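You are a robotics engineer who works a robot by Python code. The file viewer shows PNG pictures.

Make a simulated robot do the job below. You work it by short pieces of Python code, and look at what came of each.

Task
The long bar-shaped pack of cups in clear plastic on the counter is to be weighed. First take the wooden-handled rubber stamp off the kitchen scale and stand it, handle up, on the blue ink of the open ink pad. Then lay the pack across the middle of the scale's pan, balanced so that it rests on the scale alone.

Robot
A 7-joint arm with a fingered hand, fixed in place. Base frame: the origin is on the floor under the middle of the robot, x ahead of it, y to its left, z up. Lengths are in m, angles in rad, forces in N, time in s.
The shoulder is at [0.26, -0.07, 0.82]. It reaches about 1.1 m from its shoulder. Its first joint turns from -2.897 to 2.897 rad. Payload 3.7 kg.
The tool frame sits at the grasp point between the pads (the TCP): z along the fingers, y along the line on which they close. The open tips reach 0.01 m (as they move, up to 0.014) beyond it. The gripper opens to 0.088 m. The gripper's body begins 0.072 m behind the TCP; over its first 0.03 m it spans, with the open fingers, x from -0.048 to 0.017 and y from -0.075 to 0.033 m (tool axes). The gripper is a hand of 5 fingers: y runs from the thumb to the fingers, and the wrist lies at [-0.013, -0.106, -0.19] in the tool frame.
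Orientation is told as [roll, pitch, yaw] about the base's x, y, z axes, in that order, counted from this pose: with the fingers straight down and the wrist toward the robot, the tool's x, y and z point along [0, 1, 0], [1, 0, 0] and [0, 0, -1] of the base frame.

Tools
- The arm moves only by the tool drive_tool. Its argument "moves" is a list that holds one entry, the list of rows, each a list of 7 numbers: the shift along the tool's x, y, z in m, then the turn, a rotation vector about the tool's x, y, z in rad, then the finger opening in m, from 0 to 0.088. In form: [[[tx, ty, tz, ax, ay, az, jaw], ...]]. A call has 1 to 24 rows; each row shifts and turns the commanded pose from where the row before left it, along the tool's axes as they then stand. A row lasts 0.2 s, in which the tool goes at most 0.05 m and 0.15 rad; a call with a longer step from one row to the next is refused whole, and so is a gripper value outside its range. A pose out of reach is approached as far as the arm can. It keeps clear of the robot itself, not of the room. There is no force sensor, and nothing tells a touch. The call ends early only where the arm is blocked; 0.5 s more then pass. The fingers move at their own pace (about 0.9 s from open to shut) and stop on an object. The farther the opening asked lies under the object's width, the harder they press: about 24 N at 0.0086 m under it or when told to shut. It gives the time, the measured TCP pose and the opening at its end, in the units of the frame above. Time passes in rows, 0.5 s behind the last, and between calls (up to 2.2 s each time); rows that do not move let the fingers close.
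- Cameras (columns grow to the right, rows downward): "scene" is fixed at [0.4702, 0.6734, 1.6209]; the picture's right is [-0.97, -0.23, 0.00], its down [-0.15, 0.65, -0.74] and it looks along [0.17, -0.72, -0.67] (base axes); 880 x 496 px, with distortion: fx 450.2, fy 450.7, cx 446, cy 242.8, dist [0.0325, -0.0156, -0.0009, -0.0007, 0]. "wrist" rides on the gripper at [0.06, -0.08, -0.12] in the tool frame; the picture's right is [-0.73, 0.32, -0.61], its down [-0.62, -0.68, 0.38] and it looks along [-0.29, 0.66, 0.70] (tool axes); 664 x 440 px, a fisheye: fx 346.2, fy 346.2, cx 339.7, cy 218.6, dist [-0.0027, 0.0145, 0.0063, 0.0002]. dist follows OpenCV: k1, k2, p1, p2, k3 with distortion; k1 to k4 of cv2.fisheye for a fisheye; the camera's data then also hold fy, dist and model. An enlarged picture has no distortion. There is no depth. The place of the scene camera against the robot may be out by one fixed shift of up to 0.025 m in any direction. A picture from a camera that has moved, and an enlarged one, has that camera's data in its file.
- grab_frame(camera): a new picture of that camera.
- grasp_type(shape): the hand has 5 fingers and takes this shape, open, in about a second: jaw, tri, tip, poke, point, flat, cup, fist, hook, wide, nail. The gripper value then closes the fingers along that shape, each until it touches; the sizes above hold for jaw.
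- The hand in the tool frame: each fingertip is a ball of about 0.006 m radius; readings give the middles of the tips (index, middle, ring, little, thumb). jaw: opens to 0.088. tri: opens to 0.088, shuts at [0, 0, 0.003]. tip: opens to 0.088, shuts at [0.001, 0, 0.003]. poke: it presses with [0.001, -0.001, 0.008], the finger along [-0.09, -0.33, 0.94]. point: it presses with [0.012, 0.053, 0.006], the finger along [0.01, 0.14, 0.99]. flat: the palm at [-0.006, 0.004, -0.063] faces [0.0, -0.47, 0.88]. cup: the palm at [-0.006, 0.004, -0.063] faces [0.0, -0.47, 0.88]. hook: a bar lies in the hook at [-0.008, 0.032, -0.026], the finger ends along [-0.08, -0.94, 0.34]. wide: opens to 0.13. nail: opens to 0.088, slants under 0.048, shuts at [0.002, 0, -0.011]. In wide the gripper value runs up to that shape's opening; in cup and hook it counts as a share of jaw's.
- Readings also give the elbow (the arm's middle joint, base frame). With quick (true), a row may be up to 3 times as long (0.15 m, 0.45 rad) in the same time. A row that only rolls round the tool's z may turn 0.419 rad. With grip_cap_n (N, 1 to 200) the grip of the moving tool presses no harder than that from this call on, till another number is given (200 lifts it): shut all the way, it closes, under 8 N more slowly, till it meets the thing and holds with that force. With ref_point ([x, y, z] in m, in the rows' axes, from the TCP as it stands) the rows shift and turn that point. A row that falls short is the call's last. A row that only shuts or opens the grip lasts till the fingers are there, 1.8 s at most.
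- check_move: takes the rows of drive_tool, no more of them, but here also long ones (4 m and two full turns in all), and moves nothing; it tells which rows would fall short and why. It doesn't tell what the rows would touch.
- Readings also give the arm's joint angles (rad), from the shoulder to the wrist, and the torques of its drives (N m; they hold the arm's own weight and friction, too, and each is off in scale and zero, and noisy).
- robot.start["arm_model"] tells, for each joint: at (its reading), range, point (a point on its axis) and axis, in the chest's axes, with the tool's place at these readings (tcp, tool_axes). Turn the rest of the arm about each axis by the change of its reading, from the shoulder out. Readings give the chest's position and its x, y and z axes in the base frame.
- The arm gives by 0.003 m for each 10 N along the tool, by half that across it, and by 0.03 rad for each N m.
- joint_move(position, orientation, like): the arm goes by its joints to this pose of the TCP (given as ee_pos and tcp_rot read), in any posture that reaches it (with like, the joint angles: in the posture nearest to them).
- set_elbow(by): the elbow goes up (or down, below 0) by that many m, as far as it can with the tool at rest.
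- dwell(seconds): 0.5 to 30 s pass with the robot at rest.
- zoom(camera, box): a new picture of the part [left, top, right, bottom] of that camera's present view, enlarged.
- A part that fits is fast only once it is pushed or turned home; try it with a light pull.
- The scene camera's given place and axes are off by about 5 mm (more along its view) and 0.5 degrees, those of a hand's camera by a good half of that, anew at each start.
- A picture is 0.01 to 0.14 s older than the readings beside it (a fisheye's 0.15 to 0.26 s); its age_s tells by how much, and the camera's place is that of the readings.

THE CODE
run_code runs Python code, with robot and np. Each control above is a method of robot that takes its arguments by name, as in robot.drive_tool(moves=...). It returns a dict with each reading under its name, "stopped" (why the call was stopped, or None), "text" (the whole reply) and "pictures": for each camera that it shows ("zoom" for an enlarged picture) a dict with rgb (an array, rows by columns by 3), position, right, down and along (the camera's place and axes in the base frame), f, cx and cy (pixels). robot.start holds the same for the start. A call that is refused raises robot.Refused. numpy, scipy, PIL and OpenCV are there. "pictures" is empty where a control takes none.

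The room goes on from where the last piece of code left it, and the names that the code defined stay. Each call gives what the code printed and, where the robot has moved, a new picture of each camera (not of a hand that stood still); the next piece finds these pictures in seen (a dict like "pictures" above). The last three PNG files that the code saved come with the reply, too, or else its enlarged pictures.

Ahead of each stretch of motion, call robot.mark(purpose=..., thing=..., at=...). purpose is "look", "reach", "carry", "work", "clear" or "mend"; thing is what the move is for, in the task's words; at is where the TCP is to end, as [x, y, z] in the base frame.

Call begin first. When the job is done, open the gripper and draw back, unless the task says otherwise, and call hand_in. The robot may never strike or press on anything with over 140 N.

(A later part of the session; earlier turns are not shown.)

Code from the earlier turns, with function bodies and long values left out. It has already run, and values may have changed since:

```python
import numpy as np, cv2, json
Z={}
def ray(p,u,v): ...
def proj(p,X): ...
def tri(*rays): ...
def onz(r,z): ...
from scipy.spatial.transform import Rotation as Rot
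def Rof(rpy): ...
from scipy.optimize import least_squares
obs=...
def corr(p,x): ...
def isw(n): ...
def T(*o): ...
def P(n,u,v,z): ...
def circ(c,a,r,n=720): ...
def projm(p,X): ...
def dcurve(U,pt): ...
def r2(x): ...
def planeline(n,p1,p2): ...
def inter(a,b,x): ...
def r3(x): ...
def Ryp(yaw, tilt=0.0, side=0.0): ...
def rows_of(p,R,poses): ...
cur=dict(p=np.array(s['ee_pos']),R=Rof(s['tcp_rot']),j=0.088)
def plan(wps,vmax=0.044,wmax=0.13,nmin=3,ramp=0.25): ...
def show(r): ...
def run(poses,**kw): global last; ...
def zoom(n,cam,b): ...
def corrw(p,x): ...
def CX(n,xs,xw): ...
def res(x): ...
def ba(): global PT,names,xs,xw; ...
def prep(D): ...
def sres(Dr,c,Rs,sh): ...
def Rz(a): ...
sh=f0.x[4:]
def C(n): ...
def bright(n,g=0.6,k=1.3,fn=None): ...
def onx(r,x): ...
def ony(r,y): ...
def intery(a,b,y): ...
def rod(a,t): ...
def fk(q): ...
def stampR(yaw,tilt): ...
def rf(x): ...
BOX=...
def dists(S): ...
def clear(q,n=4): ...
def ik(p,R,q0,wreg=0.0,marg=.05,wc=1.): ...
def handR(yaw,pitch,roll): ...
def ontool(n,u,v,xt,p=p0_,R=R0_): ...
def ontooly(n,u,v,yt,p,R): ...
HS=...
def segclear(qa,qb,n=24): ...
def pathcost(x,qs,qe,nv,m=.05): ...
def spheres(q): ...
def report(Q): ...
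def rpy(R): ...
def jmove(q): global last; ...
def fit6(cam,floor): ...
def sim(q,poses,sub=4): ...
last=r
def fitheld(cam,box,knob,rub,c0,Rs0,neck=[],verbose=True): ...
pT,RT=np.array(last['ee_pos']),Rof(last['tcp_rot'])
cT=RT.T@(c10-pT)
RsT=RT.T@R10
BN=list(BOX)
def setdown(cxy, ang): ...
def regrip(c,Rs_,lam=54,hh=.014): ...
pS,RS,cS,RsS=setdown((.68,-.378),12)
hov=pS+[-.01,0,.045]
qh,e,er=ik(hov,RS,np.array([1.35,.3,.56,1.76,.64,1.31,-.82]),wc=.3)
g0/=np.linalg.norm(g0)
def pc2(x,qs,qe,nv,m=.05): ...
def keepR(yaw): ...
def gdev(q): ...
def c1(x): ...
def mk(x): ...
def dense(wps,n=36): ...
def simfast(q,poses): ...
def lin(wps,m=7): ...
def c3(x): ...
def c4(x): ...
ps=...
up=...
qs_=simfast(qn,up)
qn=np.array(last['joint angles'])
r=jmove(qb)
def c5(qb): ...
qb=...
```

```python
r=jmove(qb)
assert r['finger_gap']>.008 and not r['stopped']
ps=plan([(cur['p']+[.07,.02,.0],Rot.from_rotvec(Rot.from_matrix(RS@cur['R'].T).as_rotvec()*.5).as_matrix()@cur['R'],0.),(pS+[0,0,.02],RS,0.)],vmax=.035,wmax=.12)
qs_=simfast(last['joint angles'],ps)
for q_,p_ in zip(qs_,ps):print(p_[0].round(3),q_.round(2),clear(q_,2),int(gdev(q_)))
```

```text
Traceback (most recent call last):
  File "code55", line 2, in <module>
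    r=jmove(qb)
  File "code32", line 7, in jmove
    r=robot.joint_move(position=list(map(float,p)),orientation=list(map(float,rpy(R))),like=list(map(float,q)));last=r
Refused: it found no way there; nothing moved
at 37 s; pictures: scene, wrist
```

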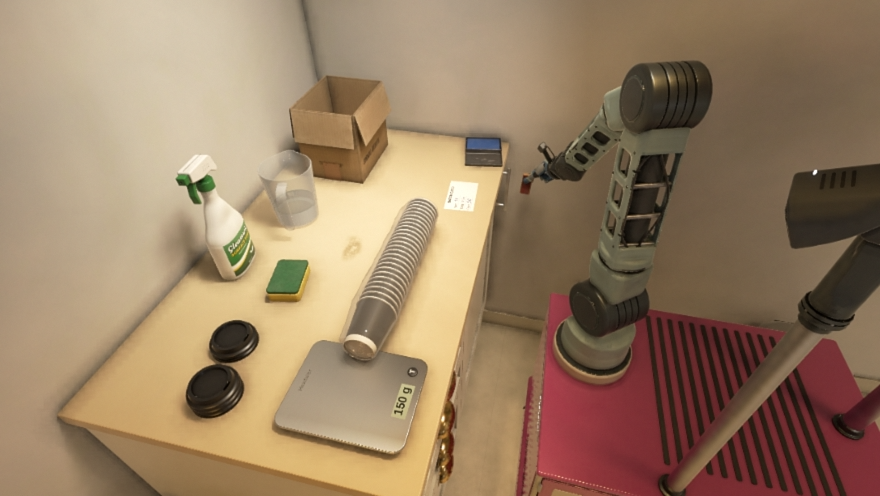

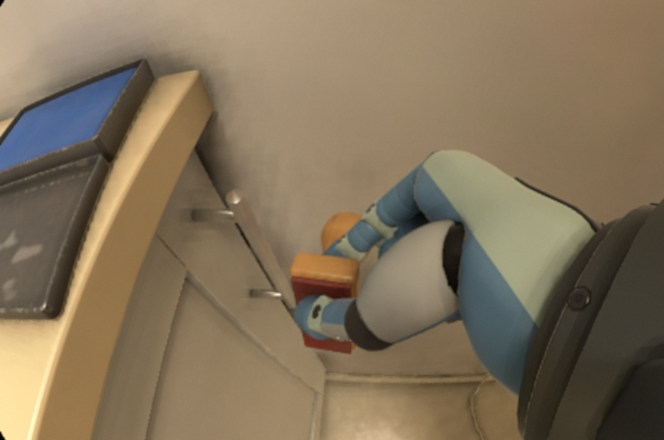

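```python
def simd(q,poses,sub=6,lam=1e-4):
    q=np.array(q,float);out=[];p0,Rq=fk(q)[:2]
    for p,R,_ in poses:
        rv=Rot.from_matrix(R@Rq.T).as_rotvec()
        for t in np.linspace(0,1,sub+1)[1:]:
            pp=p0+(p-p0)*t;RR=Rot.from_rotvec(rv*t).as_matrix()@Rq
            for it in range(2):
                P_,R_,pts,axs=fk(q)
                e=np.r_[pp-P_,Rot.from_matrix(RR@R_.T).as_rotvec()]
                J=np.vstack([np.cross(axs,P_-pts).T,axs.T]);q=q+J.T@np.linalg.solve(J@J.T+lam*np.eye(6),e)
        out.append(q.copy());p0,Rq=p,R
    return out
rng=np.random.default_rng(0)
tests={}
for nm,qv in dict(a=[1.0,-.4,-.2,2.3,-.5,.55,1.2],b=[1.0,-.45,-.1,2.3,-.2,.6,1.0],c=[1.1,-.4,0,2.3,.1,.7,.8],d=[1.0,-.35,-.2,2.2,-.3,.6,1.2]).items():
    qv=np.array(qv);wps=[(*fk(qn+(qv-qn)*t)[:2],0.) for t in(.33,.66,1)]+[(*fk(qv+(qh-qv)*t)[:2],0.) for t in(.5,)]+[(pS+[0,0,.02],RS,0.)]
    ps=plan(wps,vmax=.04,wmax=.13,ramp=.15);tests[nm]=ps
    for lam in(1e-4,3e-3):
        qs_=simd(qn,ps,lam=lam)
        print(nm,len(ps),qs_[-1].round(2),min((clear(q,1)[0] for q in qs_[:-3]),key=lambda z:z[2]),max(int(gdev(q)) for q in qs_),np.abs(np.diff(qs_,axis=0)).max().round(2),min(q[1] for q in qs_).round(2))
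```

```text
a 27 [ 0.51  0.34 -0.51  1.7   0.89  1.56 -1.  ] ('sk', 'pad', -0.018) 37 0.17 -0.43
a 27 [ 0.5   0.34 -0.52  1.7   0.9   1.56 -1.  ] ('sk', 'pad', -0.018) 37 0.17 -0.43
b 25 [ 0.36  0.37 -0.72  1.7   0.95  1.61 -1.04] ('sk', 'pad', 0.001) 31 0.19 -0.48
b 25 [ 0.35  0.38 -0.73  1.7   0.95  1.62 -1.04] ('sk', 'pad', 0.001) 31 0.2 -0.49
c 24 [-1.31 -0.75 -1.68  1.7   0.04  1.17 -0.26] ('sk', 'top', 0.009) 26 0.25 -0.75
c 24 [ 0.2   0.44 -0.95  1.7   1.02  1.7  -1.1 ] ('sk', 'top', 0.009) 26 0.34 -0.47
d 27 [ 0.46  0.35 -0.58  1.7   0.91  1.57 -1.01] ('sk', 'pad', -0.009) 32 0.17 -0.38
d 27 [ 0.46  0.35 -0.58  1.7   0.91  1.57 -1.01] ('sk', 'pad', -0.009) 32 0.17 -0.38
at 37 s; pictures: none, as the robot has not moved
```

```python
def poseW(w):  # x,y,z,yaw/100,extra roll about tool y (rad)
    return (w[:3],Rot.from_euler('z',np.radians(w[3]*100)+1.432).as_matrix()@RT@Rot.from_rotvec([0,w[4],0]).as_matrix(),0.)
endp=(pS+[0,0,.02],RS,0.)
def c6(x):
    wps=[poseW(w) for w in x.reshape(-1,5)]+[endp]
    ps=lin(wps,5);qs_=simd(qn,ps,sub=2,lam=1e-3);o=[]
    for k,q in enumerate(qs_):
        o+=list(np.maximum(.045-dists(spheres(q)[0]).min(1),0)*30*(k<len(qs_)-2));o+=list((fk(q)[1].T@[0,0,-1.]-g0)*.8);o+=[max(0,-.4-q[1])*10,max(0,q[3]-2.47)*10]
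    o+=list(np.diff(np.vstack([qn]+qs_),axis=0).ravel()*1.0)+[max(0,1-qs_[-1][5])*3]
    return np.array(o)
x0=np.array([[.45,-.48,.9,-1.12,-.2],[.44,-.42,.99,-.9,-.35],[.54,-.38,1.01,-.3,-.15]]).ravel()
for sg in(1,-1):
    x=x0.copy();x[4::5]*=sg;qs_=simd(qn,lin([poseW(w) for w in x.reshape(-1,5)]+[endp],5),sub=2,lam=1e-3);print(sg,qs_[-1])
    if qs_[-1][5]>0:xs0=x
sp=least_squares(c6,xs0,max_nfev=25,x_scale=.1);print(sp.cost,sp.x.reshape(-1,5))
ps=plan([poseW(w) for w in sp.x.reshape(-1,5)]+[endp],vmax=.035,wmax=.13,ramp=.15)
for lam in(1e-4,1e-2):print(simd(qn,ps,lam=lam)[-1])
qs_=simd(qn,ps);print(len(ps))
for q_,p_ in zip(qs_,ps):print(p_[0].round(3),q_.round(2),clear(q_,2),int(gdev(q_)))
```

```text
1 [ 1.4125  0.357   0.6449  1.6953 -2.5416 -1.3286  2.3891]
-1 [ 0.2233  0.4285 -0.9188  1.6953 -2.1296 -1.6835  2.0527]
Traceback (most recent call last):
  File "code57", line 16, in <module>
    sp=least_squares(c6,xs0,max_nfev=25,x_scale=.1);print(sp.cost,sp.x.reshape(-1,5))
                        ^^^
NameError: name 'xs0' is not defined
at 37 s; pictures: none, as the robot has not moved
```

```python
def c7(x):
    V=x.reshape(-1,7)
    wps=[(*fk(qn+(V[0]-qn)*.5)[:2],0.),(*fk(V[0])[:2],0.),(*fk(V[1])[:2],0.),endp]
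    ps=lin(wps,4);qs_=simd(qn,ps,sub=2,lam=1e-3);o=[]
    for k,q in enumerate(qs_):
        o+=list(np.maximum(.045-dists(spheres(q)[0]).min(1),0)*30*(k<len(qs_)-2));o+=list((fk(q)[1].T@[0,0,-1.]-g0)*.8);o+=[max(0,-.42-q[1])*10,max(0,q[3]-2.47)*10]
    o+=list(np.diff(np.vstack([qn]+qs_),axis=0).ravel()*1.0)+[max(0,1-qs_[-1][5])*3]
    return np.array(o)
qv=np.array([1.05,-.42,-.1,2.25,-.2,.6,1.0]);x0=np.r_[qv,(qv+qh)/2]
sp=least_squares(c7,x0,max_nfev=30,x_scale=.1);V=sp.x.reshape(-1,7);print(sp.cost,V)
ps=plan([(*fk(qn+(V[0]-qn)*.5)[:2],0.),(*fk(V[0])[:2],0.),(*fk(V[1])[:2],0.),endp],vmax=.035,wmax=.13,ramp=.15)
for lam in(1e-4,1e-2):print(simd(qn,ps,lam=lam)[-1])
qs_=simd(qn,ps);print(len(ps))
for q_,p_ in zip(qs_,ps):print(p_[0].round(3),q_.round(2),clear(q_,2),int(gdev(q_)))
if len(ps)<=24:print(robot.check_move(moves=[rows_of(cur['p'],cur['R'],ps)])['text'])
```

```text
0.955930734619979 [[ 2.9199 -0.4782  1.5309  2.3617  1.2387  0.5691  0.0596]
 [ 1.7284 -0.1214  0.3845  1.9095  0.703   0.9151 -0.0487]]
[ 0.6964  0.3104 -0.2702  1.6956  0.8361  1.5008 -0.9515]
[ 0.5917  0.3219 -0.4041  1.6956  0.8674  1.5298 -0.9768]
29
[ 0.479 -0.505  0.846] [ 0.91 -0.   -0.34  2.46 -0.9  -0.21  1.86] [('sk', 'wall', 0.038), ('sk', 'handle', 0.051)] 0
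[ 0.468 -0.504  0.857] [ 0.9  -0.04 -0.33  2.46 -0.88 -0.13  1.87] [('sk', 'wall', 0.039), ('iPIP', 'wall', 0.06)] 1
[ 0.452 -0.503  0.874] [ 0.96 -0.1  -0.26  2.45 -0.8  -0.02  1.82] [('sk', 'wall', 0.04), ('iPIP', 'wall', 0.062)] 3
[ 0.431 -0.501  0.896] [ 1.11 -0.16 -0.12  2.43 -0.8   0.13  1.87] [('sk', 'wall', 0.044), ('iDIP', 'wall', 0.067)] 5
[ 0.428 -0.496  0.897] [ 1.06 -0.16 -0.14  2.41 -0.73  0.23  1.85] [('sk', 'wall', 0.052), ('iDIP', 'wall', 0.072)] 7
[ 0.449 -0.494  0.87 ] [ 0.97 -0.1  -0.2   2.4  -0.57  0.23  1.73] [('sk', 'wall', 0.056), ('iPIP', 'wall', 0.072)] 10
[ 0.47  -0.492  0.844] [ 0.89 -0.03 -0.25  2.38 -0.34  0.22  1.54] [('sk', 'wall', 0.061), ('ttip', 'top', 0.068)] 13
[ 0.493 -0.491  0.82 ] [ 0.89  0.04 -0.25  2.36  0.03  0.22  1.18] [('t2', 'top', 0.054), ('sk', 'handle', 0.057)] 17
[ 0.497 -0.492  0.849] [ 0.93  0.   -0.22  2.33  0.22  0.27  0.89] [('ttip', 'top', 0.045), ('sk', 'handle', 0.048)] 15
[ 0.498 -0.493  0.883] [ 0.93 -0.04 -0.23  2.28  0.27  0.34  0.77] [('sk', 'handle', 0.043), ('sb', 'top', 0.043)] 13
[ 0.499 -0.495  0.917] [ 0.93 -0.08 -0.25  2.24  0.31  0.41  0.67] [('sb', 'top', 0.042), ('sb', 'pad', 0.049)] 12
[ 0.5   -0.496  0.951] [ 0.92 -0.11 -0.27  2.18  0.34  0.48  0.58] [('sb', 'top', 0.044), ('sk', 'top', 0.047)] 10
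[ 0.5   -0.498  0.984] [ 0.9  -0.13 -0.29  2.12  0.37  0.56  0.49] [('sk', 'wall', 0.049), ('sk', 'pad', 0.053)] 9
[ 0.501 -0.499  1.018] [ 0.88 -0.15 -0.32  2.06  0.4   0.64  0.39] [('sk', 'wall', 0.047), ('iMCP', 'wall', 0.053)] 7
[ 0.502 -0.501  1.052] [ 0.86 -0.15 -0.36  1.98  0.46  0.73  0.26] [('sk', 'wall', 0.045), ('iMCP', 'wall', 0.05)] 6
[ 0.505 -0.502  1.072] [ 0.84 -0.13 -0.41  1.92  0.54  0.83  0.1 ] [('sk', 'wall', 0.045), ('mMCP', 'wall', 0.045)] 6
[ 0.509 -0.501  1.073] [ 0.83 -0.09 -0.44  1.88  0.62  0.92 -0.06] [('rMCP', 'wall', 0.041), ('mMCP', 'wall', 0.042)] 5
[ 0.518 -0.496  1.072] [ 0.82 -0.06 -0.46  1.85  0.69  1.01 -0.19] [('rMCP', 'wall', 0.039), ('lMCP', 'wall', 0.04)] 5
[ 0.529 -0.49   1.07 ] [ 0.81 -0.02 -0.47  1.82  0.73  1.09 -0.3 ] [('lMCP', 'wall', 0.041), ('rMCP', 'wall', 0.042)] 5
[ 0.542 -0.481  1.067] [ 0.81  0.01 -0.47  1.8   0.77  1.17 -0.4 ] [('wrist', 'wall', 0.04), ('lMCP', 'wall', 0.045)] 4
[ 0.558 -0.47   1.062] [ 0.8   0.05 -0.45  1.78  0.8   1.24 -0.48] [('wrist', 'wall', 0.032), ('flange', 'wall', 0.047)] 4
[ 0.575 -0.458  1.055] [ 0.79  0.08 -0.43  1.76  0.82  1.3  -0.56] [('wrist', 'wall', 0.025), ('flange', 'wall', 0.046)] 3
[ 0.593 -0.445  1.045] [ 0.78  0.12 -0.41  1.75  0.83  1.36 -0.64] [('wrist', 'wall', 0.021), ('flange', 'wall', 0.047)] 3
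[ 0.612 -0.431  1.032] [ 0.76  0.16 -0.38  1.74  0.84  1.4  -0.71] [('wrist', 'wall', 0.018), ('flange', 'wall', 0.049)] 2
[ 0.632 -0.416  1.017] [ 0.74  0.2  -0.35  1.72  0.85  1.44 -0.79] [('wrist', 'wall', 0.018), ('sb', 'pad', 0.045)] 2
[ 0.651 -0.402  1.   ] [ 0.73  0.24 -0.32  1.71  0.85  1.47 -0.85] [('wrist', 'wall', 0.019), ('sb', 'pad', 0.035)] 1
[ 0.665 -0.391  0.986] [ 0.71  0.28 -0.29  1.71  0.84  1.49 -0.9 ] [('wrist', 'wall', 0.022), ('sb', 'top', 0.029)] 1
[ 0.675 -0.384  0.975] [ 0.7   0.3  -0.28  1.7   0.84  1.5  -0.94] [('sb', 'top', 0.018), ('sk', 'top', 0.022)] 1
[ 0.68 -0.38  0.97] [ 0.7   0.31 -0.27  1.7   0.84  1.5  -0.95] [('sb', 'top', 0.013), ('sk', 'top', 0.017)] 0
at 37 s; pictures: none, as the robot has not moved
```

```python
def evalp(wps,show_=False):
    ps=plan(wps,vmax=.04,wmax=.14,ramp=.15)
    res_=[simd(qn,ps,lam=lam) for lam in(1e-4,1e-2)];qs_=res_[0]
    print(len(ps),qs_[-1].round(2),res_[1][-1].round(2),min((clear(q,1)[0] for q in qs_[:-3]),key=lambda z:z[2]),max(int(gdev(q)) for q in qs_),np.abs(np.diff(qs_,axis=0)).max().round(2),min(q[1] for q in qs_).round(2))
    if show_:
        for q_,p_ in zip(qs_,ps):print(p_[0].round(3),q_.round(2),clear(q_,2),int(gdev(q_)))
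    return ps
for V in([[.97,-.2,-.25,2.35,-.5,.2,1.5],[.92,-.3,-.25,2.2,.15,.55,.75],[.78,-.08,-.3,1.92,.7,1.15,-.3]],
         [[.97,-.18,-.25,2.35,-.3,.12,1.3],[.92,-.3,-.25,2.2,.3,.55,.55],[.76,-.08,-.3,1.9,.7,1.15,-.3]],
         [[1.0,-.2,-.22,2.35,-.2,.15,1.2],[.92,-.28,-.25,2.17,.45,.65,.3],[.74,-.03,-.3,1.86,.75,1.25,-.45]]):
    print([fk(np.array(v))[0].round(3) for v in V])
    ps=evalp([(*fk(np.array(v))[:2],0.) for v in V]+[endp])
ps=evalp([(*fk(np.array(v))[:2],0.) for v in V]+[endp],True)
```

```text
[array([ 0.43 , -0.511,  0.939]), array([ 0.466, -0.458,  1.015]), array([ 0.58 , -0.386,  1.052])]
22 [-1.31 -0.91 -1.52  1.7  -0.17  1.18 -0.07] [-1.31 -0.95 -1.48  1.7  -0.22  1.19 -0.02] ('sk', 'wall', 0.032) 7 0.18 -0.91
[array([ 0.446, -0.517,  0.941]), array([ 0.48 , -0.45 ,  1.019]), array([ 0.588, -0.384,  1.061])]
21 [-1.32 -1.02 -1.41  1.7  -0.32  1.21  0.07] [-1.32 -1.01 -1.42  1.7  -0.3   1.21  0.06] ('sk', 'wall', 0.025) 6 0.22 -1.02
[array([ 0.445, -0.509,  0.946]), array([ 0.496, -0.434,  1.023]), array([ 0.604, -0.372,  1.061])]
21 [-1.35 -1.14 -1.31  1.7  -0.46  1.26  0.2 ] [-1.33 -1.08 -1.36  1.7  -0.39  1.23  0.13] ('sk', 'wall', 0.033) 5 0.21 -1.14
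21 [-1.35 -1.14 -1.31  1.7  -0.46  1.26  0.2 ] [-1.33 -1.08 -1.36  1.7  -0.39  1.23  0.13] ('sk', 'wall', 0.033) 5 0.21 -1.14
[ 0.479 -0.506  0.849] [ 0.9  -0.01 -0.34  2.46 -0.88 -0.21  1.85] [('sk', 'wall', 0.036), ('sk', 'handle', 0.051)] 1
[ 0.468 -0.507  0.87 ] [ 0.9  -0.06 -0.33  2.44 -0.86 -0.12  1.85] [('sk', 'wall', 0.034), ('iPIP', 'wall', 0.057)] 2
[ 0.454 -0.509  0.902] [ 0.72 -0.14 -0.49  2.41 -0.98  0.02  1.98] [('sk', 'wall', 0.033), ('iPIP', 'wall', 0.057)] 3
[ 0.445 -0.509  0.94 ] [ 0.51 -0.24 -0.64  2.36 -0.89  0.2   1.87] [('sk', 'wall', 0.033), ('iDIP', 'wall', 0.057)] 4
[ 0.452 -0.497  0.974] [ 0.31 -0.35 -0.74  2.3  -0.76  0.36  1.67] [('sk', 'wall', 0.045), ('iPIP', 'wall', 0.067)] 4
[ 0.465 -0.476  0.994] [ 0.15 -0.44 -0.81  2.25 -0.67  0.49  1.51] [('sk', 'wall', 0.066), ('iPIP', 'wall', 0.085)] 4
[ 0.478 -0.456  1.009] [ 0.02 -0.52 -0.84  2.22 -0.61  0.59  1.38] [('sb', 'pad', 0.084), ('sk', 'pad', 0.085)] 5
[ 0.491 -0.439  1.02 ] [-0.1  -0.58 -0.87  2.18 -0.56  0.66  1.27] [('sk', 'pad', 0.076), ('sb', 'pad', 0.082)] 5
[ 0.505 -0.426  1.029] [-0.21 -0.63 -0.91  2.15 -0.53  0.72  1.17] [('sk', 'pad', 0.071), ('sb', 'pad', 0.081)] 5
[ 0.52  -0.413  1.037] [-0.32 -0.67 -0.94  2.11 -0.5   0.77  1.08] [('sk', 'pad', 0.069), ('sb', 'pad', 0.083)] 5
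[ 0.534 -0.401  1.044] [-0.42 -0.71 -0.96  2.08 -0.48  0.82  0.99] [('sk', 'pad', 0.072), ('sb', 'pad', 0.087)] 5
[ 0.549 -0.391  1.05 ] [-0.53 -0.75 -0.99  2.04 -0.46  0.87  0.91] [('sk', 'pad', 0.078), ('sb', 'pad', 0.092)] 5
[ 0.565 -0.382  1.055] [-0.64 -0.78 -1.03  1.99 -0.44  0.92  0.82] [('sk', 'pad', 0.085), ('sb', 'pad', 0.097)] 5
[ 0.58  -0.376  1.059] [-0.76 -0.82 -1.06  1.94 -0.42  0.98  0.74] [('sk', 'pad', 0.091), ('sb', 'top', 0.102)] 5
[ 0.596 -0.372  1.06 ] [-0.87 -0.85 -1.1   1.89 -0.41  1.04  0.65] [('sk', 'pad', 0.096), ('sb', 'top', 0.104)] 5
[ 0.613 -0.372  1.058] [-0.98 -0.89 -1.14  1.83 -0.41  1.1   0.56] [('wrist', 'wall', 0.088), ('sk', 'pad', 0.096)] 4
[ 0.63  -0.372  1.045] [-1.09 -0.95 -1.18  1.79 -0.41  1.14  0.47] [('wrist', 'wall', 0.071), ('fore', 'wall', 0.081)] 4
[ 0.647 -0.374  1.022] [-1.19 -1.01 -1.23  1.76 -0.43  1.18  0.38] [('wrist', 'wall', 0.055), ('fore', 'wall', 0.056)] 3
[ 0.664 -0.376  0.997] [-1.27 -1.07 -1.27  1.73 -0.44  1.22  0.29] [('fore', 'wall', 0.034), ('fore', 'wall', 0.037)] 2
[ 0.674 -0.379  0.978] [-1.32 -1.12 -1.3   1.71 -0.46  1.25  0.23] [('fore', 'wall', 0.021), ('sb', 'top', 0.021)] 1
[ 0.68 -0.38  0.97] [-1.35 -1.14 -1.31  1.7  -0.46  1.26  0.2 ] [('sb', 'top', 0.013), ('fore', 'wall', 0.015)] 0
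at 37 s; pictures: none, as the robot has not moved
```

```python
for W_ in([[.455,-.465,.92,-.75,0],[.49,-.40,1.01,-.4,0],[.60,-.375,1.02,-.03,-.0]],
          [[.46,-.475,.90,-.8,0],[.48,-.41,1.0,-.45,0],[.60,-.375,1.02,-.05,0]],
          [[.465,-.48,.89,-.8,0],[.49,-.43,1.0,-.45,0],[.60,-.38,1.02,-.08,0]]):
    ps=evalp([poseW(np.array(w)) for w in W_]+[endp])
ps=evalp([poseW(np.array(w)) for w in W_]+[endp],True)
print(robot.check_move(moves=[rows_of(cur['p'],cur['R'],ps)])['text'])
```

```text
17 [ 0.74  0.31 -0.21  1.7  -2.32 -1.49  2.2 ] [ 0.74  0.31 -0.21  1.7  -2.32 -1.49  2.2 ] ('wrist', 'wall', 0.035) 0 0.36 -0.13
17 [ 0.75  0.31 -0.21  1.7  -2.32 -1.49  2.2 ] [ 0.75  0.31 -0.2   1.7  -2.32 -1.49  2.2 ] ('wrist', 'wall', 0.038) 0 0.33 -0.13
17 [ 0.76  0.31 -0.19  1.7  -2.32 -1.48  2.21] [ 0.76  0.31 -0.19  1.7  -2.32 -1.48  2.21] ('wrist', 'wall', 0.036) 0 0.3 -0.08
17 [ 0.76  0.31 -0.19  1.7  -2.32 -1.48  2.21] [ 0.76  0.31 -0.19  1.7  -2.32 -1.48  2.21] ('wrist', 'wall', 0.036) 0 0.3 -0.08
[ 0.481 -0.503  0.844] [ 0.93  0.01 -0.34  2.45 -1.07 -0.27  1.98] [('sk', 'wall', 0.039), ('sk', 'handle', 0.046)] 0
[ 0.474 -0.498  0.854] [ 0.95 -0.01 -0.37  2.44 -1.38 -0.34  2.18] [('sk', 'wall', 0.045), ('sk', 'handle', 0.049)] 0
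[ 0.468 -0.49   0.87 ] [ 0.98 -0.02 -0.39  2.41 -1.66 -0.46  2.32] [('sk', 'handle', 0.053), ('sk', 'wall', 0.053)] 0
[ 0.465 -0.481  0.888] [ 1.   -0.04 -0.41  2.36 -1.84 -0.58  2.39] [('sk', 'handle', 0.057), ('sk', 'top', 0.064)] 0
[ 0.466 -0.471  0.911] [ 1.   -0.05 -0.42  2.31 -1.98 -0.71  2.44] [('sk', 'top', 0.056), ('sk', 'pad', 0.065)] 0
[ 0.47 -0.46  0.94] [ 1.   -0.07 -0.42  2.25 -2.1  -0.84  2.49] [('sk', 'top', 0.048), ('sk', 'pad', 0.052)] 0
[ 0.476 -0.449  0.969] [ 1.   -0.08 -0.41  2.18 -2.18 -0.96  2.51] [('sk', 'pad', 0.044), ('sk', 'top', 0.047)] 0
[ 0.484 -0.437  0.992] [ 0.98 -0.08 -0.4   2.11 -2.23 -1.08  2.5 ] [('sk', 'pad', 0.044), ('sk', 'top', 0.054)] 0
[ 0.493 -0.426  1.002] [ 0.97 -0.06 -0.4   2.07 -2.25 -1.18  2.45] [('sk', 'pad', 0.044), ('sk', 'top', 0.057)] 0
[ 0.508 -0.414  1.008] [ 0.95 -0.03 -0.38  2.03 -2.27 -1.26  2.41] [('sk', 'pad', 0.042), ('sk', 'top', 0.058)] 0
[ 0.529 -0.401  1.013] [ 0.92 -0.   -0.35  1.99 -2.28 -1.33  2.37] [('sk', 'pad', 0.047), ('sk', 'top', 0.062)] 0
[ 0.554 -0.39   1.017] [ 0.88  0.03 -0.32  1.94 -2.29 -1.39  2.33] [('wrist', 'wall', 0.056), ('sk', 'pad', 0.057)] 0
[ 0.583 -0.381  1.02 ] [ 0.85  0.09 -0.28  1.87 -2.29 -1.45  2.3 ] [('wrist', 'wall', 0.048), ('sb', 'top', 0.062)] 0
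[ 0.617 -0.38   1.016] [ 0.82  0.16 -0.24  1.79 -2.3  -1.49  2.27] [('wrist', 'wall', 0.036), ('sb', 'top', 0.058)] 0
[ 0.649 -0.38   0.995] [ 0.79  0.23 -0.21  1.74 -2.31 -1.5   2.23] [('wrist', 'wall', 0.029), ('sb', 'top', 0.037)] 0
[ 0.67  -0.38   0.978] [ 0.77  0.28 -0.2   1.71 -2.32 -1.49  2.21] [('sb', 'top', 0.02), ('sk', 'top', 0.025)] 0
[ 0.68 -0.38  0.97] [ 0.76  0.31 -0.19  1.7  -2.32 -1.48  2.21] [('sb', 'top', 0.013), ('sk', 'top', 0.017)] 0
every row is in reach
fingertips at the last pose, as now bent (base frame): [[0.689, -0.377, 0.967], [0.687, -0.418, 1.002], [0.685, -0.432, 0.997], [0.685, -0.442, 0.994], [0.665, -0.38, 0.971]]
at 37 s; pictures: scene, wrist
```

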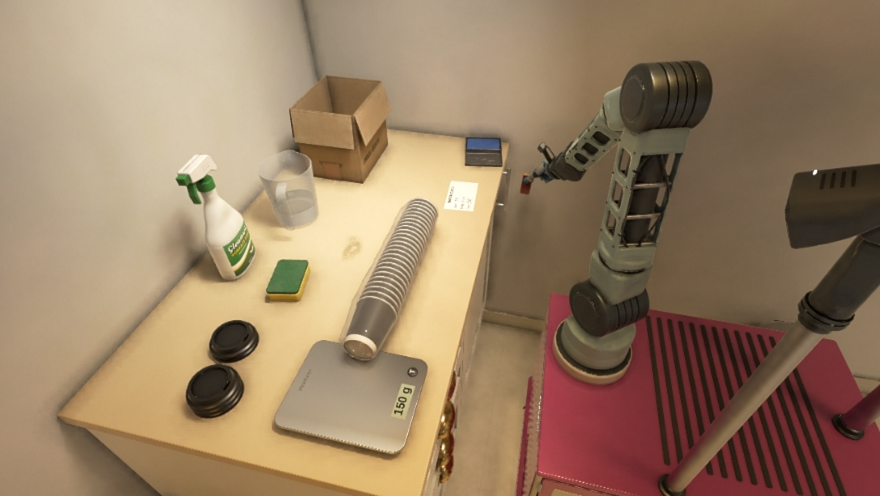

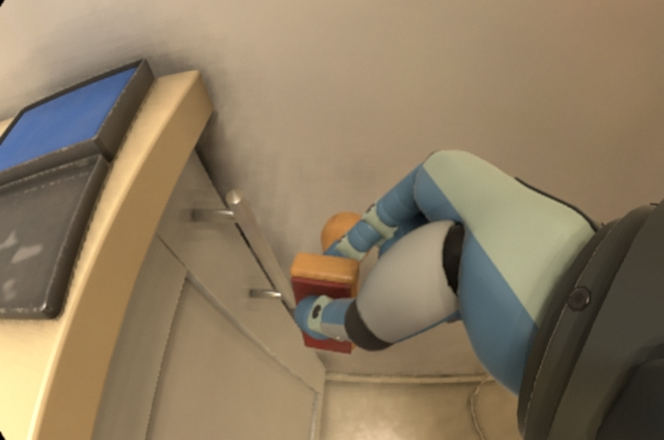

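```python
ps=plan([poseW(np.array(w)) for w in W_]+[endp],vmax=.036,wmax=.115,ramp=.2)
r=run(ps)
zoom('w12','wrist',[240,170,420,350])
zoom('s12','scene',[425,120,505,190])
print(clear(np.array(r['joint angles'])))
```

```text
stopped None
time 41.8
ee_pos [0.6797, -0.3806, 0.9701]
tcp_rot [0.729, 0.188, 0.078]
finger_gap 0.0123
fingertips [[0.001, 0.0102, 0.0025], [-0.0072, -0.0019, -0.0486], [-0.0207, -0.0038, -0.0556], [-0.0306, -0.0039, -0.0591], [-0.0004, -0.015, 0.0019]]
joint angles [0.731, 0.304, -0.225, 1.698, -2.316, -1.491, 2.201]
joint torques [0.26, -21.98, 0.01, -10.02, 0.64, -0.29, -0.09]
elbow [0.3859, -0.1945, 1.2536]
rows 21 err [ 0.0002 -0.0002  0.0002] [-0.0001  0.0027 -0.0029]
w12 {'f': 1185.2, 'cx': 369.5, 'cy': 174.3}
s12 {'f': 3214.9, 'cx': 304.3, 'cy': 873.2}
[('sb', 'top', 0.014), ('sk', 'top', 0.018), ('wrist', 'wall', 0.027), ('sb', 'pad', 0.033)]
at 42 s; pictures: scene, wrist, 097_zoom.png, 098_zoom.png
```

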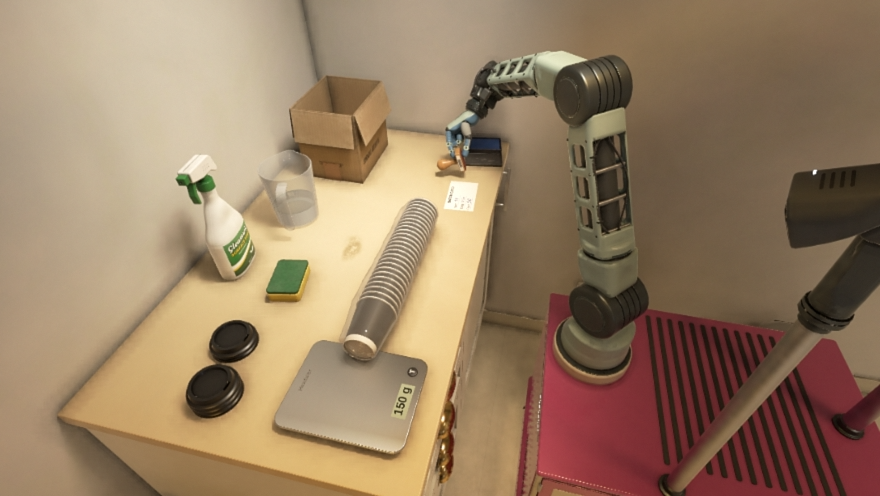

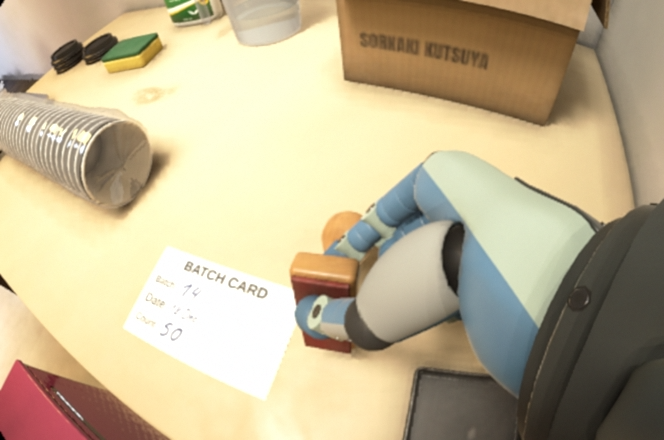

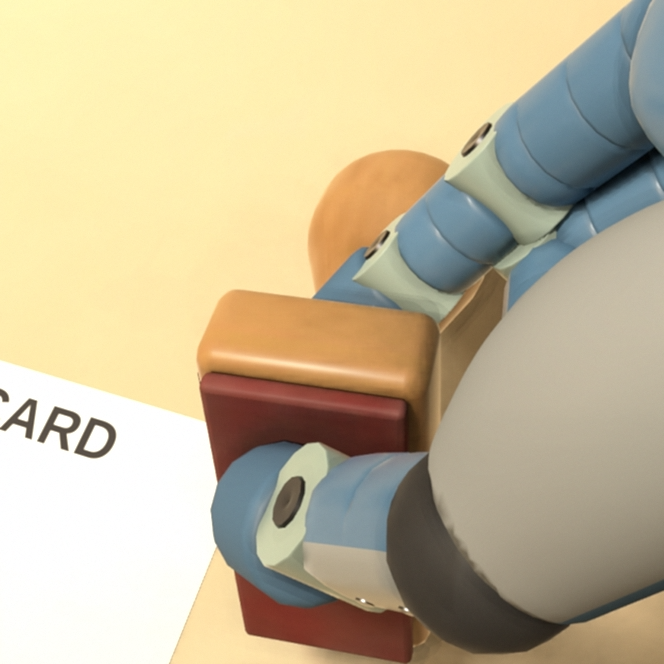

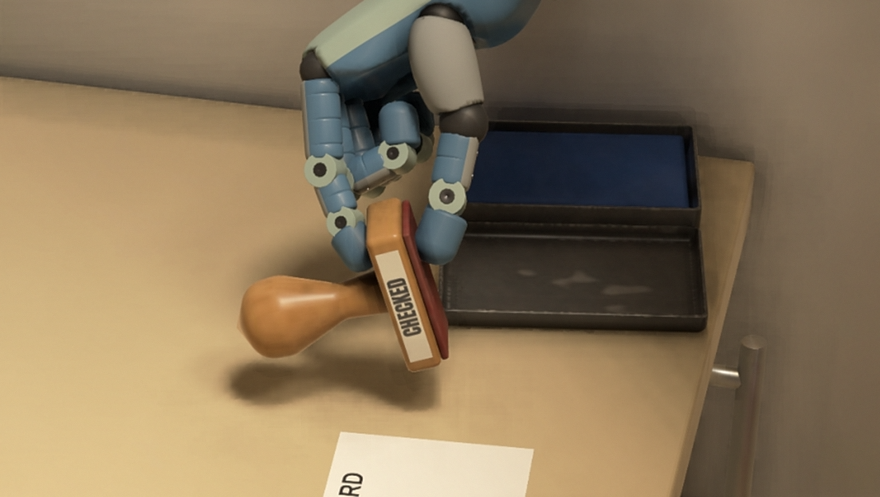

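```python
pT,RT2=np.array(last['ee_pos']),Rof(last['tcp_rot'])
c12,R12=fitheld(Z['w12'],[(235,290),(310,299),(420,315),(437,330),(440,400),(210,320),(197,360),(430,635)],[(309,240),(325,190),(360,160),(400,150),(435,157)],[(1,1,(405,404)),(1,-1,(202,382)),(-1,-1,(247,634)),(-1,1,(410,662))],pT+RT2@cT,RT2@RsT)
print(c12,R12)
D12=dict(box={'s12':[(368,210),(380,200),(398,199),(367,240),(385,298),(408,367),(425,371),(439,364)]},knob={'s12':[(239,315),(247,290),(275,276),(250,345),(278,358)]},neck={})
Dr=prep(D12)
f=least_squares(lambda x:np.r_[sres(Dr,c12+x[:3],Rot.from_rotvec(x[3:]).as_matrix()@R12,sh),x[:3]/.003,x[3:]/.03],np.zeros(6),x_scale=.01);print(f.x,np.sqrt(np.mean(f.fun**2)))
def lows(c,R): return [min((c+R@[-.0285,sy*.0128,hz])[2]-.0019 for hz in(-.0019,-.0116)) for sy in(1,-1)],(c+R@[0,0,.0434])[2]-.0158
print(lows(c12,R12),lows(c12+f.x[:3],Rot.from_rotvec(f.x[3:]).as_matrix()@R12))
Z['w12f']=seen['wrist']
for k,uv in(('cardTL',(168,245)),('cardBL',(122,327))):print(tri(ray(Z['w12f'],*uv),ray(C('card'),*obs[k][0][1:])))
```

```text
rms 0.32331735390297994
[ 0.6803 -0.3784  0.9493] [[ 0.2838  0.2062  0.9364]
 [ 0.0665 -0.9785  0.1953]
 [ 0.9566  0.0069 -0.2914]]
[-0.0004 -0.0005  0.0006  0.0011 -0.0036 -0.0047] 0.3256584337715189
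([np.float64(0.920811283754464), np.float64(0.9206357324395668)], np.float64(0.9208839776688933)) ([np.float64(0.9213668040795582), np.float64(0.9211995342736051)], np.float64(0.9216359904934864))
(array([ 0.684 , -0.2237,  0.901 ]), [0.0001434028117772834, 0.00014340281177681162])
(array([ 0.6077, -0.2282,  0.9015]), [0.0005715229525335981, 0.0005715229525336372])
at 42 s; pictures: none, as the robot has not moved
```

```python
p0c=cur['p'].copy();pd=p0c+[0,0,-.0202]
robot.mark(purpose='mend',thing='wooden-handled rubber stamp',at=list(map(float,pd)))
ps=[(p0c+[0,0,-.008],RS,0.),(p0c+[0,0,-.016],RS,0.),(pd,RS,0.),(pd,RS,0.),(pd,RS,0.),(pd,RS,.036),(pd,RS,.036),(pd+[.002,0,.012],RS,.036),(pd+[.004,.002,.036],RS,.036),(pd+[.008,.012,.065],RS,.036),(pd+[.01,.02,.08],RS,.036)]
r=run(ps)
zoom('s13','scene',[425,130,495,195])
zoom('w13','wrist',[200,230,400,430])
```

```text
stopped None
time 45.5
ee_pos [0.6889, -0.3597, 1.0286]
tcp_rot [0.729, 0.188, 0.078]
finger_gap 0.0359
fingertips [[0.0003, 0.0234, 0.0026], [-0.0071, -0.0045, -0.04], [-0.0212, -0.0068, -0.0472], [-0.0299, -0.0076, -0.0519], [0.0001, -0.0252, 0.002]]
joint angles [0.686, 0.25, -0.23, 1.623, -2.32, -1.55, 2.323]
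joint torques [-0.17, -20.41, 0.06, -10.25, 0.69, -0.24, -0.09]
elbow [0.3746, -0.1762, 1.2629]
rows 11 err [-0.0006  0.0007 -0.0011] [-0.0001  0.0027 -0.0029]
s13 {'f': 3463.4, 'cx': 332.3, 'cy': 864.4}
w13 {'f': 932.4, 'cx': 467.6, 'cy': -31.0}
at 45 s; pictures: scene, wrist, 101_zoom.png, 102_zoom.png
```

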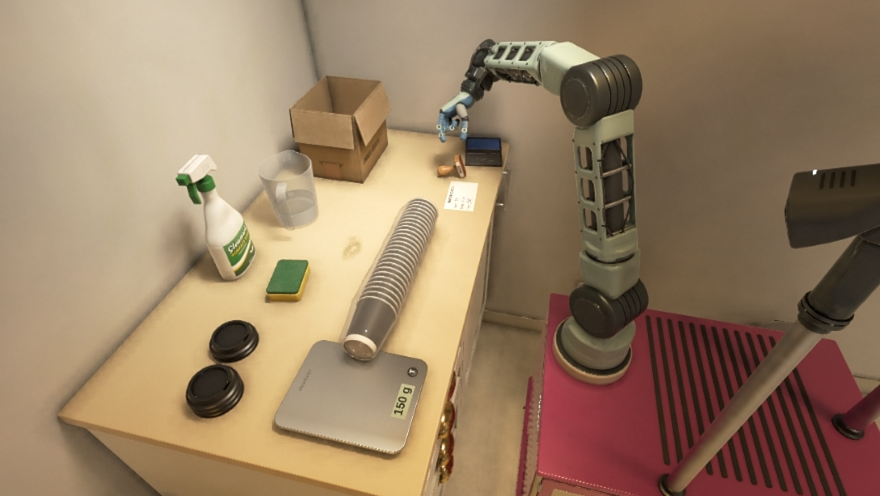

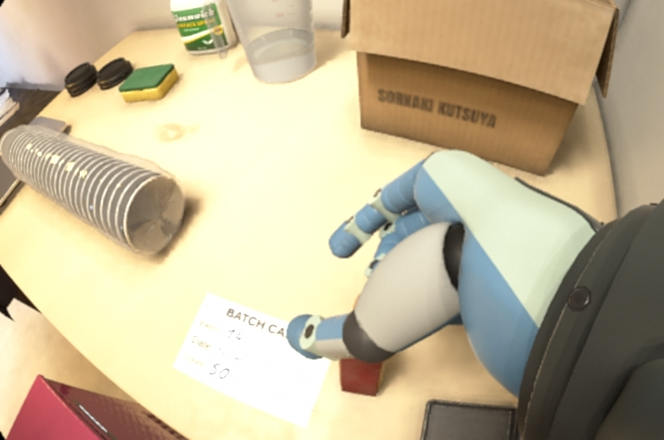

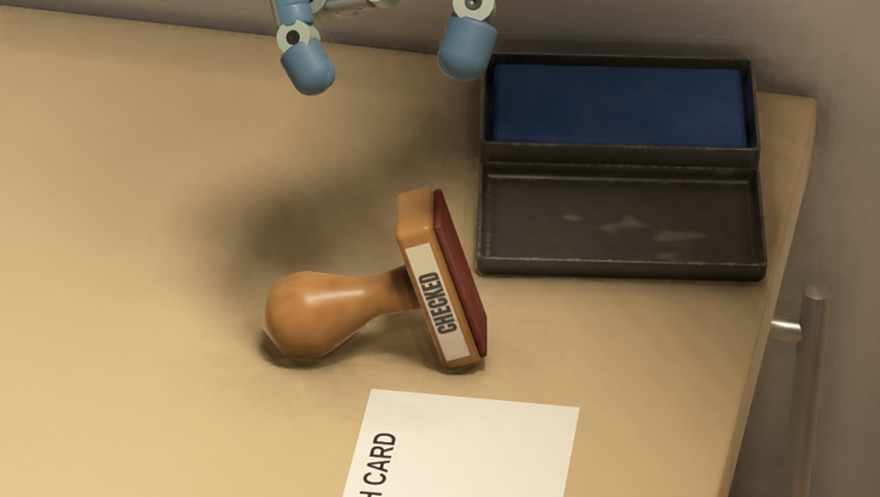

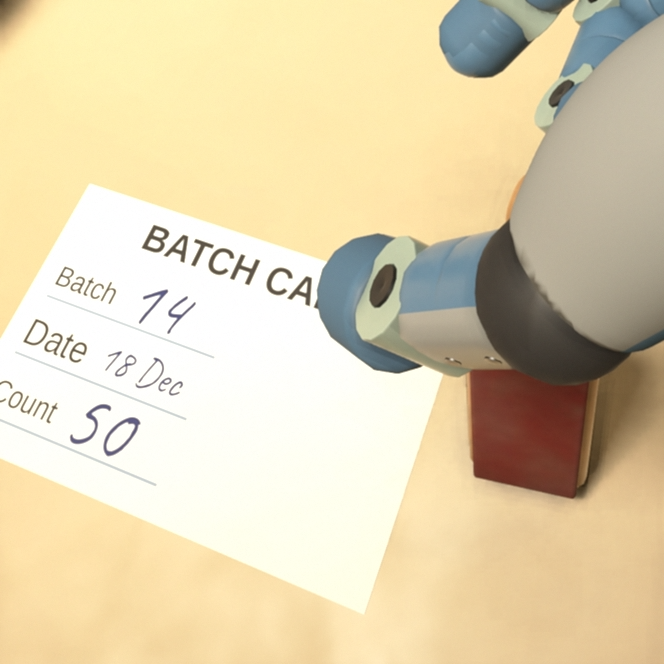

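```python
Dr=prep(dict(box={'s13':[(398,198),(410,189),(430,187),(397,235),(415,290),(443,366),(460,370),(480,362)]},knob={'s13':[(263,315),(272,287),(303,271),(275,345),(302,358)]},neck={}))
def rf(x):
    Rs_=stampR(x[2],np.radians(18));c=np.array([x[0],x[1],.901+.0284]);o=list(sres(Dr,c,Rs_,sh))
    for sx,sy,uv in((-1,1,(577,496)),(-1,-1,(475,476))):o+=list((proj(Z['w13'],c+Rs_@[sx*.0284,sy*.0128,-.016])-uv)/8)
    return o
f=least_squares(rf,[.68,-.378,np.radians(102)],x_scale=[.01,.01,.3]);print(f.x,np.degrees(f.x[2])-90,np.sqrt(np.mean(f.fun**2)))
c13=np.array([f.x[0],f.x[1],.9294]);R13=stampR(f.x[2],np.radians(18))
pN,RN=regrip(c13,R13,57,.017);print(pN,np.degrees(rpy(RN)))
for k in('sk','sb'):HS.pop(k,None)
HS.update({'mPIP':(-.008,.043,-.027,.009),'mtip':(-.0075,.026,.003,.0075),'itip':(.008,.026,.003,.0075)});HN=list(HS);HP=np.array([HS[k] for k in HN])
preN=pN+[.012,.003,.05]
qn=np.array(last['joint angles'])
for tilt in(22,28,34,40):
  for ym in(-32,-42):
    wps=[(np.array([.70,-.35,1.035]),Ryp(ym,tilt,-5),.05),(preN,RN,.042)]
    ps=plan(wps,vmax=.04,wmax=.14,ramp=.12);qs_=simd(qn,ps);q2=simd(qn,ps,lam=1e-2)
    print(tilt,ym,len(ps),qs_[-1].round(2),q2[-1].round(2),min((clear(q,1)[0] for q in qs_),key=lambda z:z[2]),np.abs(np.diff(qs_,axis=0)).max().round(2),np.abs(np.array(qs_)[:,4]).max().round(2))
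```

```text
[ 0.6801 -0.3782  1.7441] 9.930349131068368 0.6278039137924476
[ 0.6985 -0.375   0.9258] [-57.       0.     -80.0697]
22 -32 22 [ 2.57 -0.98  1.56  1.64 -3.26 -1.2   3.36] [ 2.58 -1.01  1.54  1.64 -3.22 -1.2   3.34] ('wrist', 'box', 0.002) 0.44 3.26
22 -42 22 [ 2.61 -0.77  1.81  1.64 -3.53 -1.26  3.6 ] [ 2.6  -0.79  1.78  1.64 -3.51 -1.25  3.58] ('wrist', 'box', 0.002) 0.37 3.64
28 -32 23 [ 2.64 -1.31  1.23  1.64 -2.8  -1.24  2.97] [ 2.66 -1.37  1.17  1.64 -2.73 -1.27  2.9 ] ('fore0', 'pack', -0.087) 0.48 2.8
28 -42 23 [ 2.58 -1.07  1.48  1.64 -3.14 -1.2   3.26] [ 2.58 -1.09  1.45  1.64 -3.1  -1.2   3.23] ('elbow', 'pack', -0.015) 0.4 3.14
34 -32 25 [ 2.58 -0.85  1.71  1.64 -0.29  1.23  0.37] [ 0.37  0.39  0.11  1.64 -1.03  1.71  0.97] ('wrist', 'box', 0.002) 0.72 2.31
34 -42 25 [ 0.8   0.48  0.71  1.64 -1.19  1.9   1.07] [ 0.64  0.43  0.47  1.64 -1.12  1.82  1.03] ('wrist', 'box', 0.002) 0.29 2.31
40 -32 26 [ 2.58 -1.09  1.46  1.64  0.02  1.2   0.1 ] [ 2.58 -1.04  1.5   1.64 -0.04  1.2   0.15] ('elbow', 'pack', -0.021) 0.57 2.31
40 -42 26 [ 2.58 -0.88  1.67  1.64 -0.25  1.22  0.34] [ 2.64 -0.69  1.93  1.64 -0.5   1.3   0.55] ('wrist', 'box', 0.002) 0.64 2.31
at 45 s; pictures: none, as the robot has not moved
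```

```python
zoom('w13box','wrist',[330,0,640,200])
print('box foot',[onz(ray(seen['wrist'],u,v),.901) for u,v in[(362,129),(543,175)]])
print('flap',tri(ray(seen['wrist'],346,39),ray(C('s0'),352,148)),tri(ray(seen['wrist'],583,104),ray(C('s0'),389,114)))
def jclear(qa,qb_):
    sc=segclear(qa,qb_,40);i=sc.argmin();tp=np.array([fk(qa+(qb_-qa)*t)[0] for t in np.linspace(0,1,21)]);d=tp[-1]-tp[0];d/=np.linalg.norm(d)
    return round(sc.min(),3),clear(qa+(qb_-qa)*i/39,2),np.linalg.norm(np.cross(tp-tp[0],d),axis=1).max().round(3),tp[10].round(3)
for tgt,R_ in[(preN,RN),(pN+[0,.01,.09],RN),(pN+[-.03,.03,.11],Ryp(-70,10,35)),(pN+[-.03,.03,.11],Ryp(-70,10,-35)),(pN+[0,.03,.1],Ryp(-55,15,-20)),(pN+[0,.03,.1],Ryp(-55,15,20))]:
    q,e,er=ik(tgt,R_,np.array([.4,.35,.1,1.64,-1.05,1.7,1.]),wreg=.3,wc=.2);print(q.round(2),round(e,4),np.degrees(rpy(R_)).round(0),jclear(qn,q))
```

```text
w13box {'f': 462.1, 'cx': 14.7, 'cy': 580.4}
box foot [array([ 0.9265, -0.2795,  0.901 ]), array([ 0.9289, -0.4952,  0.901 ])]
flap (array([ 0.9328, -0.2676,  1.0175]), [0.002967440271463349, 0.0029674402714636467]) (array([ 0.9114, -0.4945,  1.0105]), [0.0027055341410973637, 0.0027055341410974925])
[ 0.38  0.39  0.12  1.64 -1.03  1.71  0.97] 0.0 [-57.   0. -80.] (np.float64(-0.046), [('itip', 'box', -0.046), ('mtip', 'box', -0.036)], np.float64(0.236), array([ 0.908, -0.499,  1.028]))
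[ 0.38  0.34  0.12  1.62 -1.03  1.75  0.91] 0.0 [-57.   0. -80.] (np.float64(-0.03), [('itip', 'box', -0.03), ('mtip', 'box', -0.029)], np.float64(0.221), array([ 0.902, -0.5  ,  1.055]))
[ 0.25 -0.28 -0.32  2.22 -0.59  0.22  1.28] 0.0 [ 35. -10. -70.] (np.float64(0.048), [('wrist', 'wall', 0.048), ('flange', 'wall', 0.093)], np.float64(0.127), array([ 0.792, -0.356,  1.131]))
[ 0.38  0.06  0.13  1.87 -1.04  1.37  1.13] 0.0 [-35. -10. -70.] (np.float64(-0.005), [('itip', 'box', -0.005), ('mtip', 'box', -0.002)], np.float64(0.093), array([ 0.873, -0.429,  1.082]))
[ 0.38 -0.06  0.08  2.01 -1.08  0.89  1.17] 0.0 [-20. -15. -55.] (np.float64(0.013), [('itip', 'box', 0.013), ('mtip', 'box', 0.016)], np.float64(0.165), array([ 0.853, -0.381,  1.08 ]))
[ 0.14 -0.21 -0.39  2.15 -0.54  0.25  0.94] 0.0001 [ 20. -15. -55.] (np.float64(0.048), [('wrist', 'wall', 0.048), ('flange', 'wall', 0.093)], np.float64(0.152), array([ 0.812, -0.361,  1.125]))
at 45 s; pictures: 104_zoom.png
```

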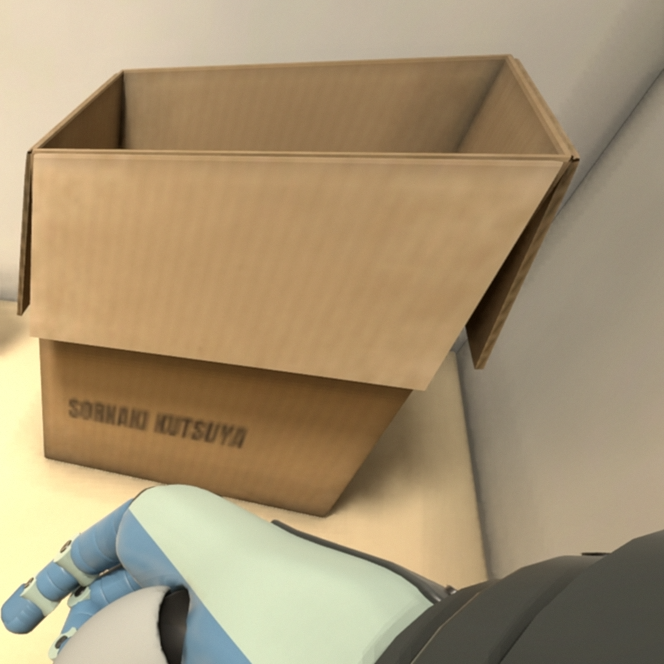

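```python
BOX['box']=([.907,-.53,.9],[1.1,-.25,1.11]);BL=np.array([BOX[k][0] for k in BN]);BH=np.array([BOX[k][1] for k in BN])
sv=dict(cur)
for qv in([.35,-.15,.05,2.05,-1.1,.8,1.2],[.42,-.15,.05,2.12,-1.05,.7,1.2],[.45,-.2,.1,2.12,-1.1,.9,1.2],[.35,-.2,.1,2.1,-1.0,.9,1.1],[.4,-.2,.1,2.15,-1.0,.7,1.15]):
    qv=np.array(qv);p,R,_,_=fk(qv);print(qv,p.round(3),np.degrees(rpy(R)).round(0),jclear(qn,qv))
    cur.update(p=p,R=R);ps=plan([(preN,RN,.042)],vmax=.04,wmax=.135);qs_=simd(qv,ps)
    print('    ',len(ps),qs_[-1].round(2),min((clear(q,1)[0] for q in qs_),key=lambda z:z[2]),np.abs(np.diff(qs_,axis=0)).max().round(2))
cur.update(sv)
```

```text
[ 0.35 -0.15  0.05  2.05 -1.1   0.8   1.2 ] [ 0.69  -0.329  1.053] [-15. -19. -52.] (np.float64(0.034), [('itip', 'box', 0.034), ('iDIP', 'box', 0.037)], np.float64(0.16), array([ 0.841, -0.361,  1.097]))
     10 [ 0.31  0.39  0.03  1.64 -1.01  1.69  0.96] ('wrist', 'box', 0.01) 0.12
[ 0.42 -0.15  0.05  2.12 -1.05  0.7   1.2 ] [ 0.675 -0.34   1.013] [-12. -16. -53.] (np.float64(0.047), [('itip', 'box', 0.047), ('iDIP', 'box', 0.049)], np.float64(0.104), array([ 0.828, -0.366,  1.08 ]))
     10 [ 0.33  0.39  0.06  1.64 -1.02  1.69  0.96] ('wrist', 'box', 0.01) 0.14
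[ 0.45 -0.2   0.1   2.12 -1.1   0.9   1.2 ] [ 0.631 -0.345  1.041] [-20. -18. -59.] (np.float64(0.048), [('wrist', 'wall', 0.048), ('flange', 'wall', 0.093)], np.float64(0.085), array([ 0.82 , -0.379,  1.093]))
     8 [ 0.38  0.4   0.12  1.64 -1.03  1.71  0.97] ('wrist', 'box', 0.01) 0.13
[ 0.35 -0.2   0.1   2.1  -1.    0.9   1.1 ] [ 0.657 -0.297  1.038] [-19. -14. -52.] (np.float64(0.036), [('itip', 'box', 0.036), ('iDIP', 'box', 0.04)], np.float64(0.154), array([ 0.838, -0.352,  1.102]))
     9 [ 0.34  0.39  0.07  1.64 -1.02  1.7   0.96] ('wrist', 'box', 0.01) 0.12
[ 0.4  -0.2   0.1   2.15 -1.    0.7   1.15] [ 0.674 -0.299  1.017] [-12. -15. -49.] (np.float64(0.045), [('itip', 'box', 0.045), ('iDIP', 'box', 0.046)], np.float64(0.15), array([ 0.831, -0.342,  1.089]))
     10 [ 0.36  0.39  0.09  1.64 -1.02  1.7   0.97] ('wrist', 'box', 0.01) 0.14
at 45 s; pictures: none, as the robot has not moved
```

```python
qv=np.array([.45,-.2,.1,2.12,-1.1,.9,1.2])
robot.mark(purpose='mend',thing='wooden-handled rubber stamp',at=list(map(float,pN)))
r=jmove(qv)
```

```text
stopped None
time 49.4
ee_pos [0.6305, -0.3457, 1.0422]
tcp_rot [-0.341, -0.309, -1.023]
finger_gap 0.0359
fingertips [[0.0007, 0.0229, 0.0022], [-0.0071, -0.0045, -0.04], [-0.0212, -0.0068, -0.0472], [-0.0299, -0.0076, -0.0519], [0.0001, -0.0252, 0.002]]
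joint angles [0.449, -0.202, 0.099, 2.117, -1.096, 0.902, 1.194]
joint torques [-0.13, -7.07, 0.44, -11.46, -0.54, 0.11, -0.01]
elbow [0.2166, -0.0459, 1.2847]
dq [-0.001 -0.002 -0.001 -0.003  0.004  0.002 -0.006] [('cam', 'pack', 0.09), ('brk', 'pack', 0.112), ('ttip', 'top', 0.123), ('t2', 'top', 0.135)]
at 49 s; pictures: scene, wrist
```

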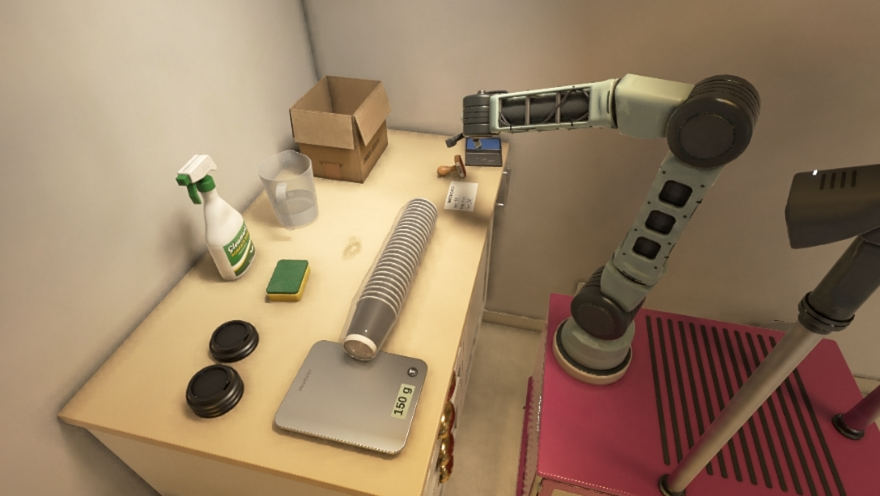

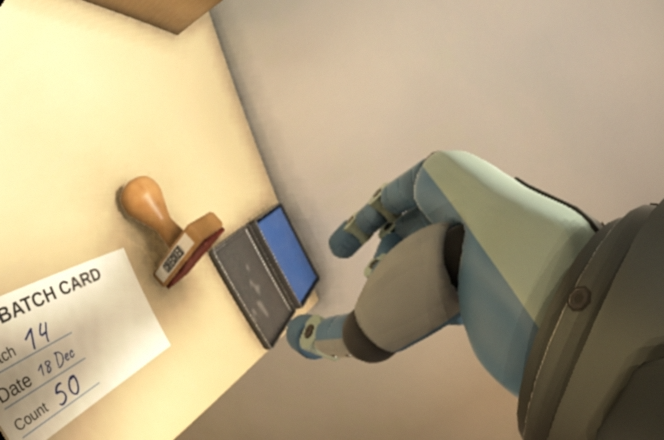

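```python
r=robot.grasp_type(shape='tri');last=r;cur['j']=.088
preN=pN+[.007,.001,.035]
ps=plan([(np.array([.695,-.368,1.003]),Rot.from_rotvec(Rot.from_matrix(RN@cur['R'].T).as_rotvec()*.8).as_matrix()@cur['R'],.05),(preN,RN,.044)],vmax=.035,wmax=.125)
qs_=simd(last['joint angles'],ps);print(qs_[-1],[clear(q,1) for q in qs_])
r=run(ps)
zoom('w14','wrist',[150,150,370,370])
zoom('s14','scene',[395,110,495,200])
```

```text
[ 0.3836  0.3983  0.1203  1.6701 -1.0292  1.6867  0.9988] [[('cam', 'pack', 0.087)], [('cam', 'pack', 0.086)], [('cam', 'pack', 0.083)], [('cam', 'pack', 0.079)], [('cam', 'pack', 0.074)], [('cam', 'pack', 0.073)], [('wrist', 'box', 0.047)], [('wrist', 'box', 0.024)], [('wrist', 'box', 0.015)]]
stopped None
time 52.7
ee_pos [0.7043, -0.3736, 0.9618]
tcp_rot [-0.993, 0.001, -1.398]
finger_gap 0.0439
fingertips [[0.0068, 0.029, 0.0043], [-0.0074, 0.0263, 0.0025], [-0.0212, -0.0068, -0.0472], [-0.0299, -0.0076, -0.0519], [0.0, -0.0276, 0.0025]]
joint angles [0.375, 0.393, 0.108, 1.672, -1.023, 1.684, 0.997]
joint torques [-0.38, -24.08, 0.97, -9.72, -0.68, 0.46, 0.04]
elbow [0.4633, -0.146, 1.2358]
rows 9 err [-0.0012  0.0004  0.001 ] [ 0.0013 -0.0016 -0.0005]
w14 {'f': 884.6, 'cx': 580.8, 'cy': 198.8}
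s14 {'f': 2502.4, 'cx': 445.5, 'cy': 734.7}
at 53 s; pictures: scene, wrist, 109_zoom.png, 110_zoom.png
```

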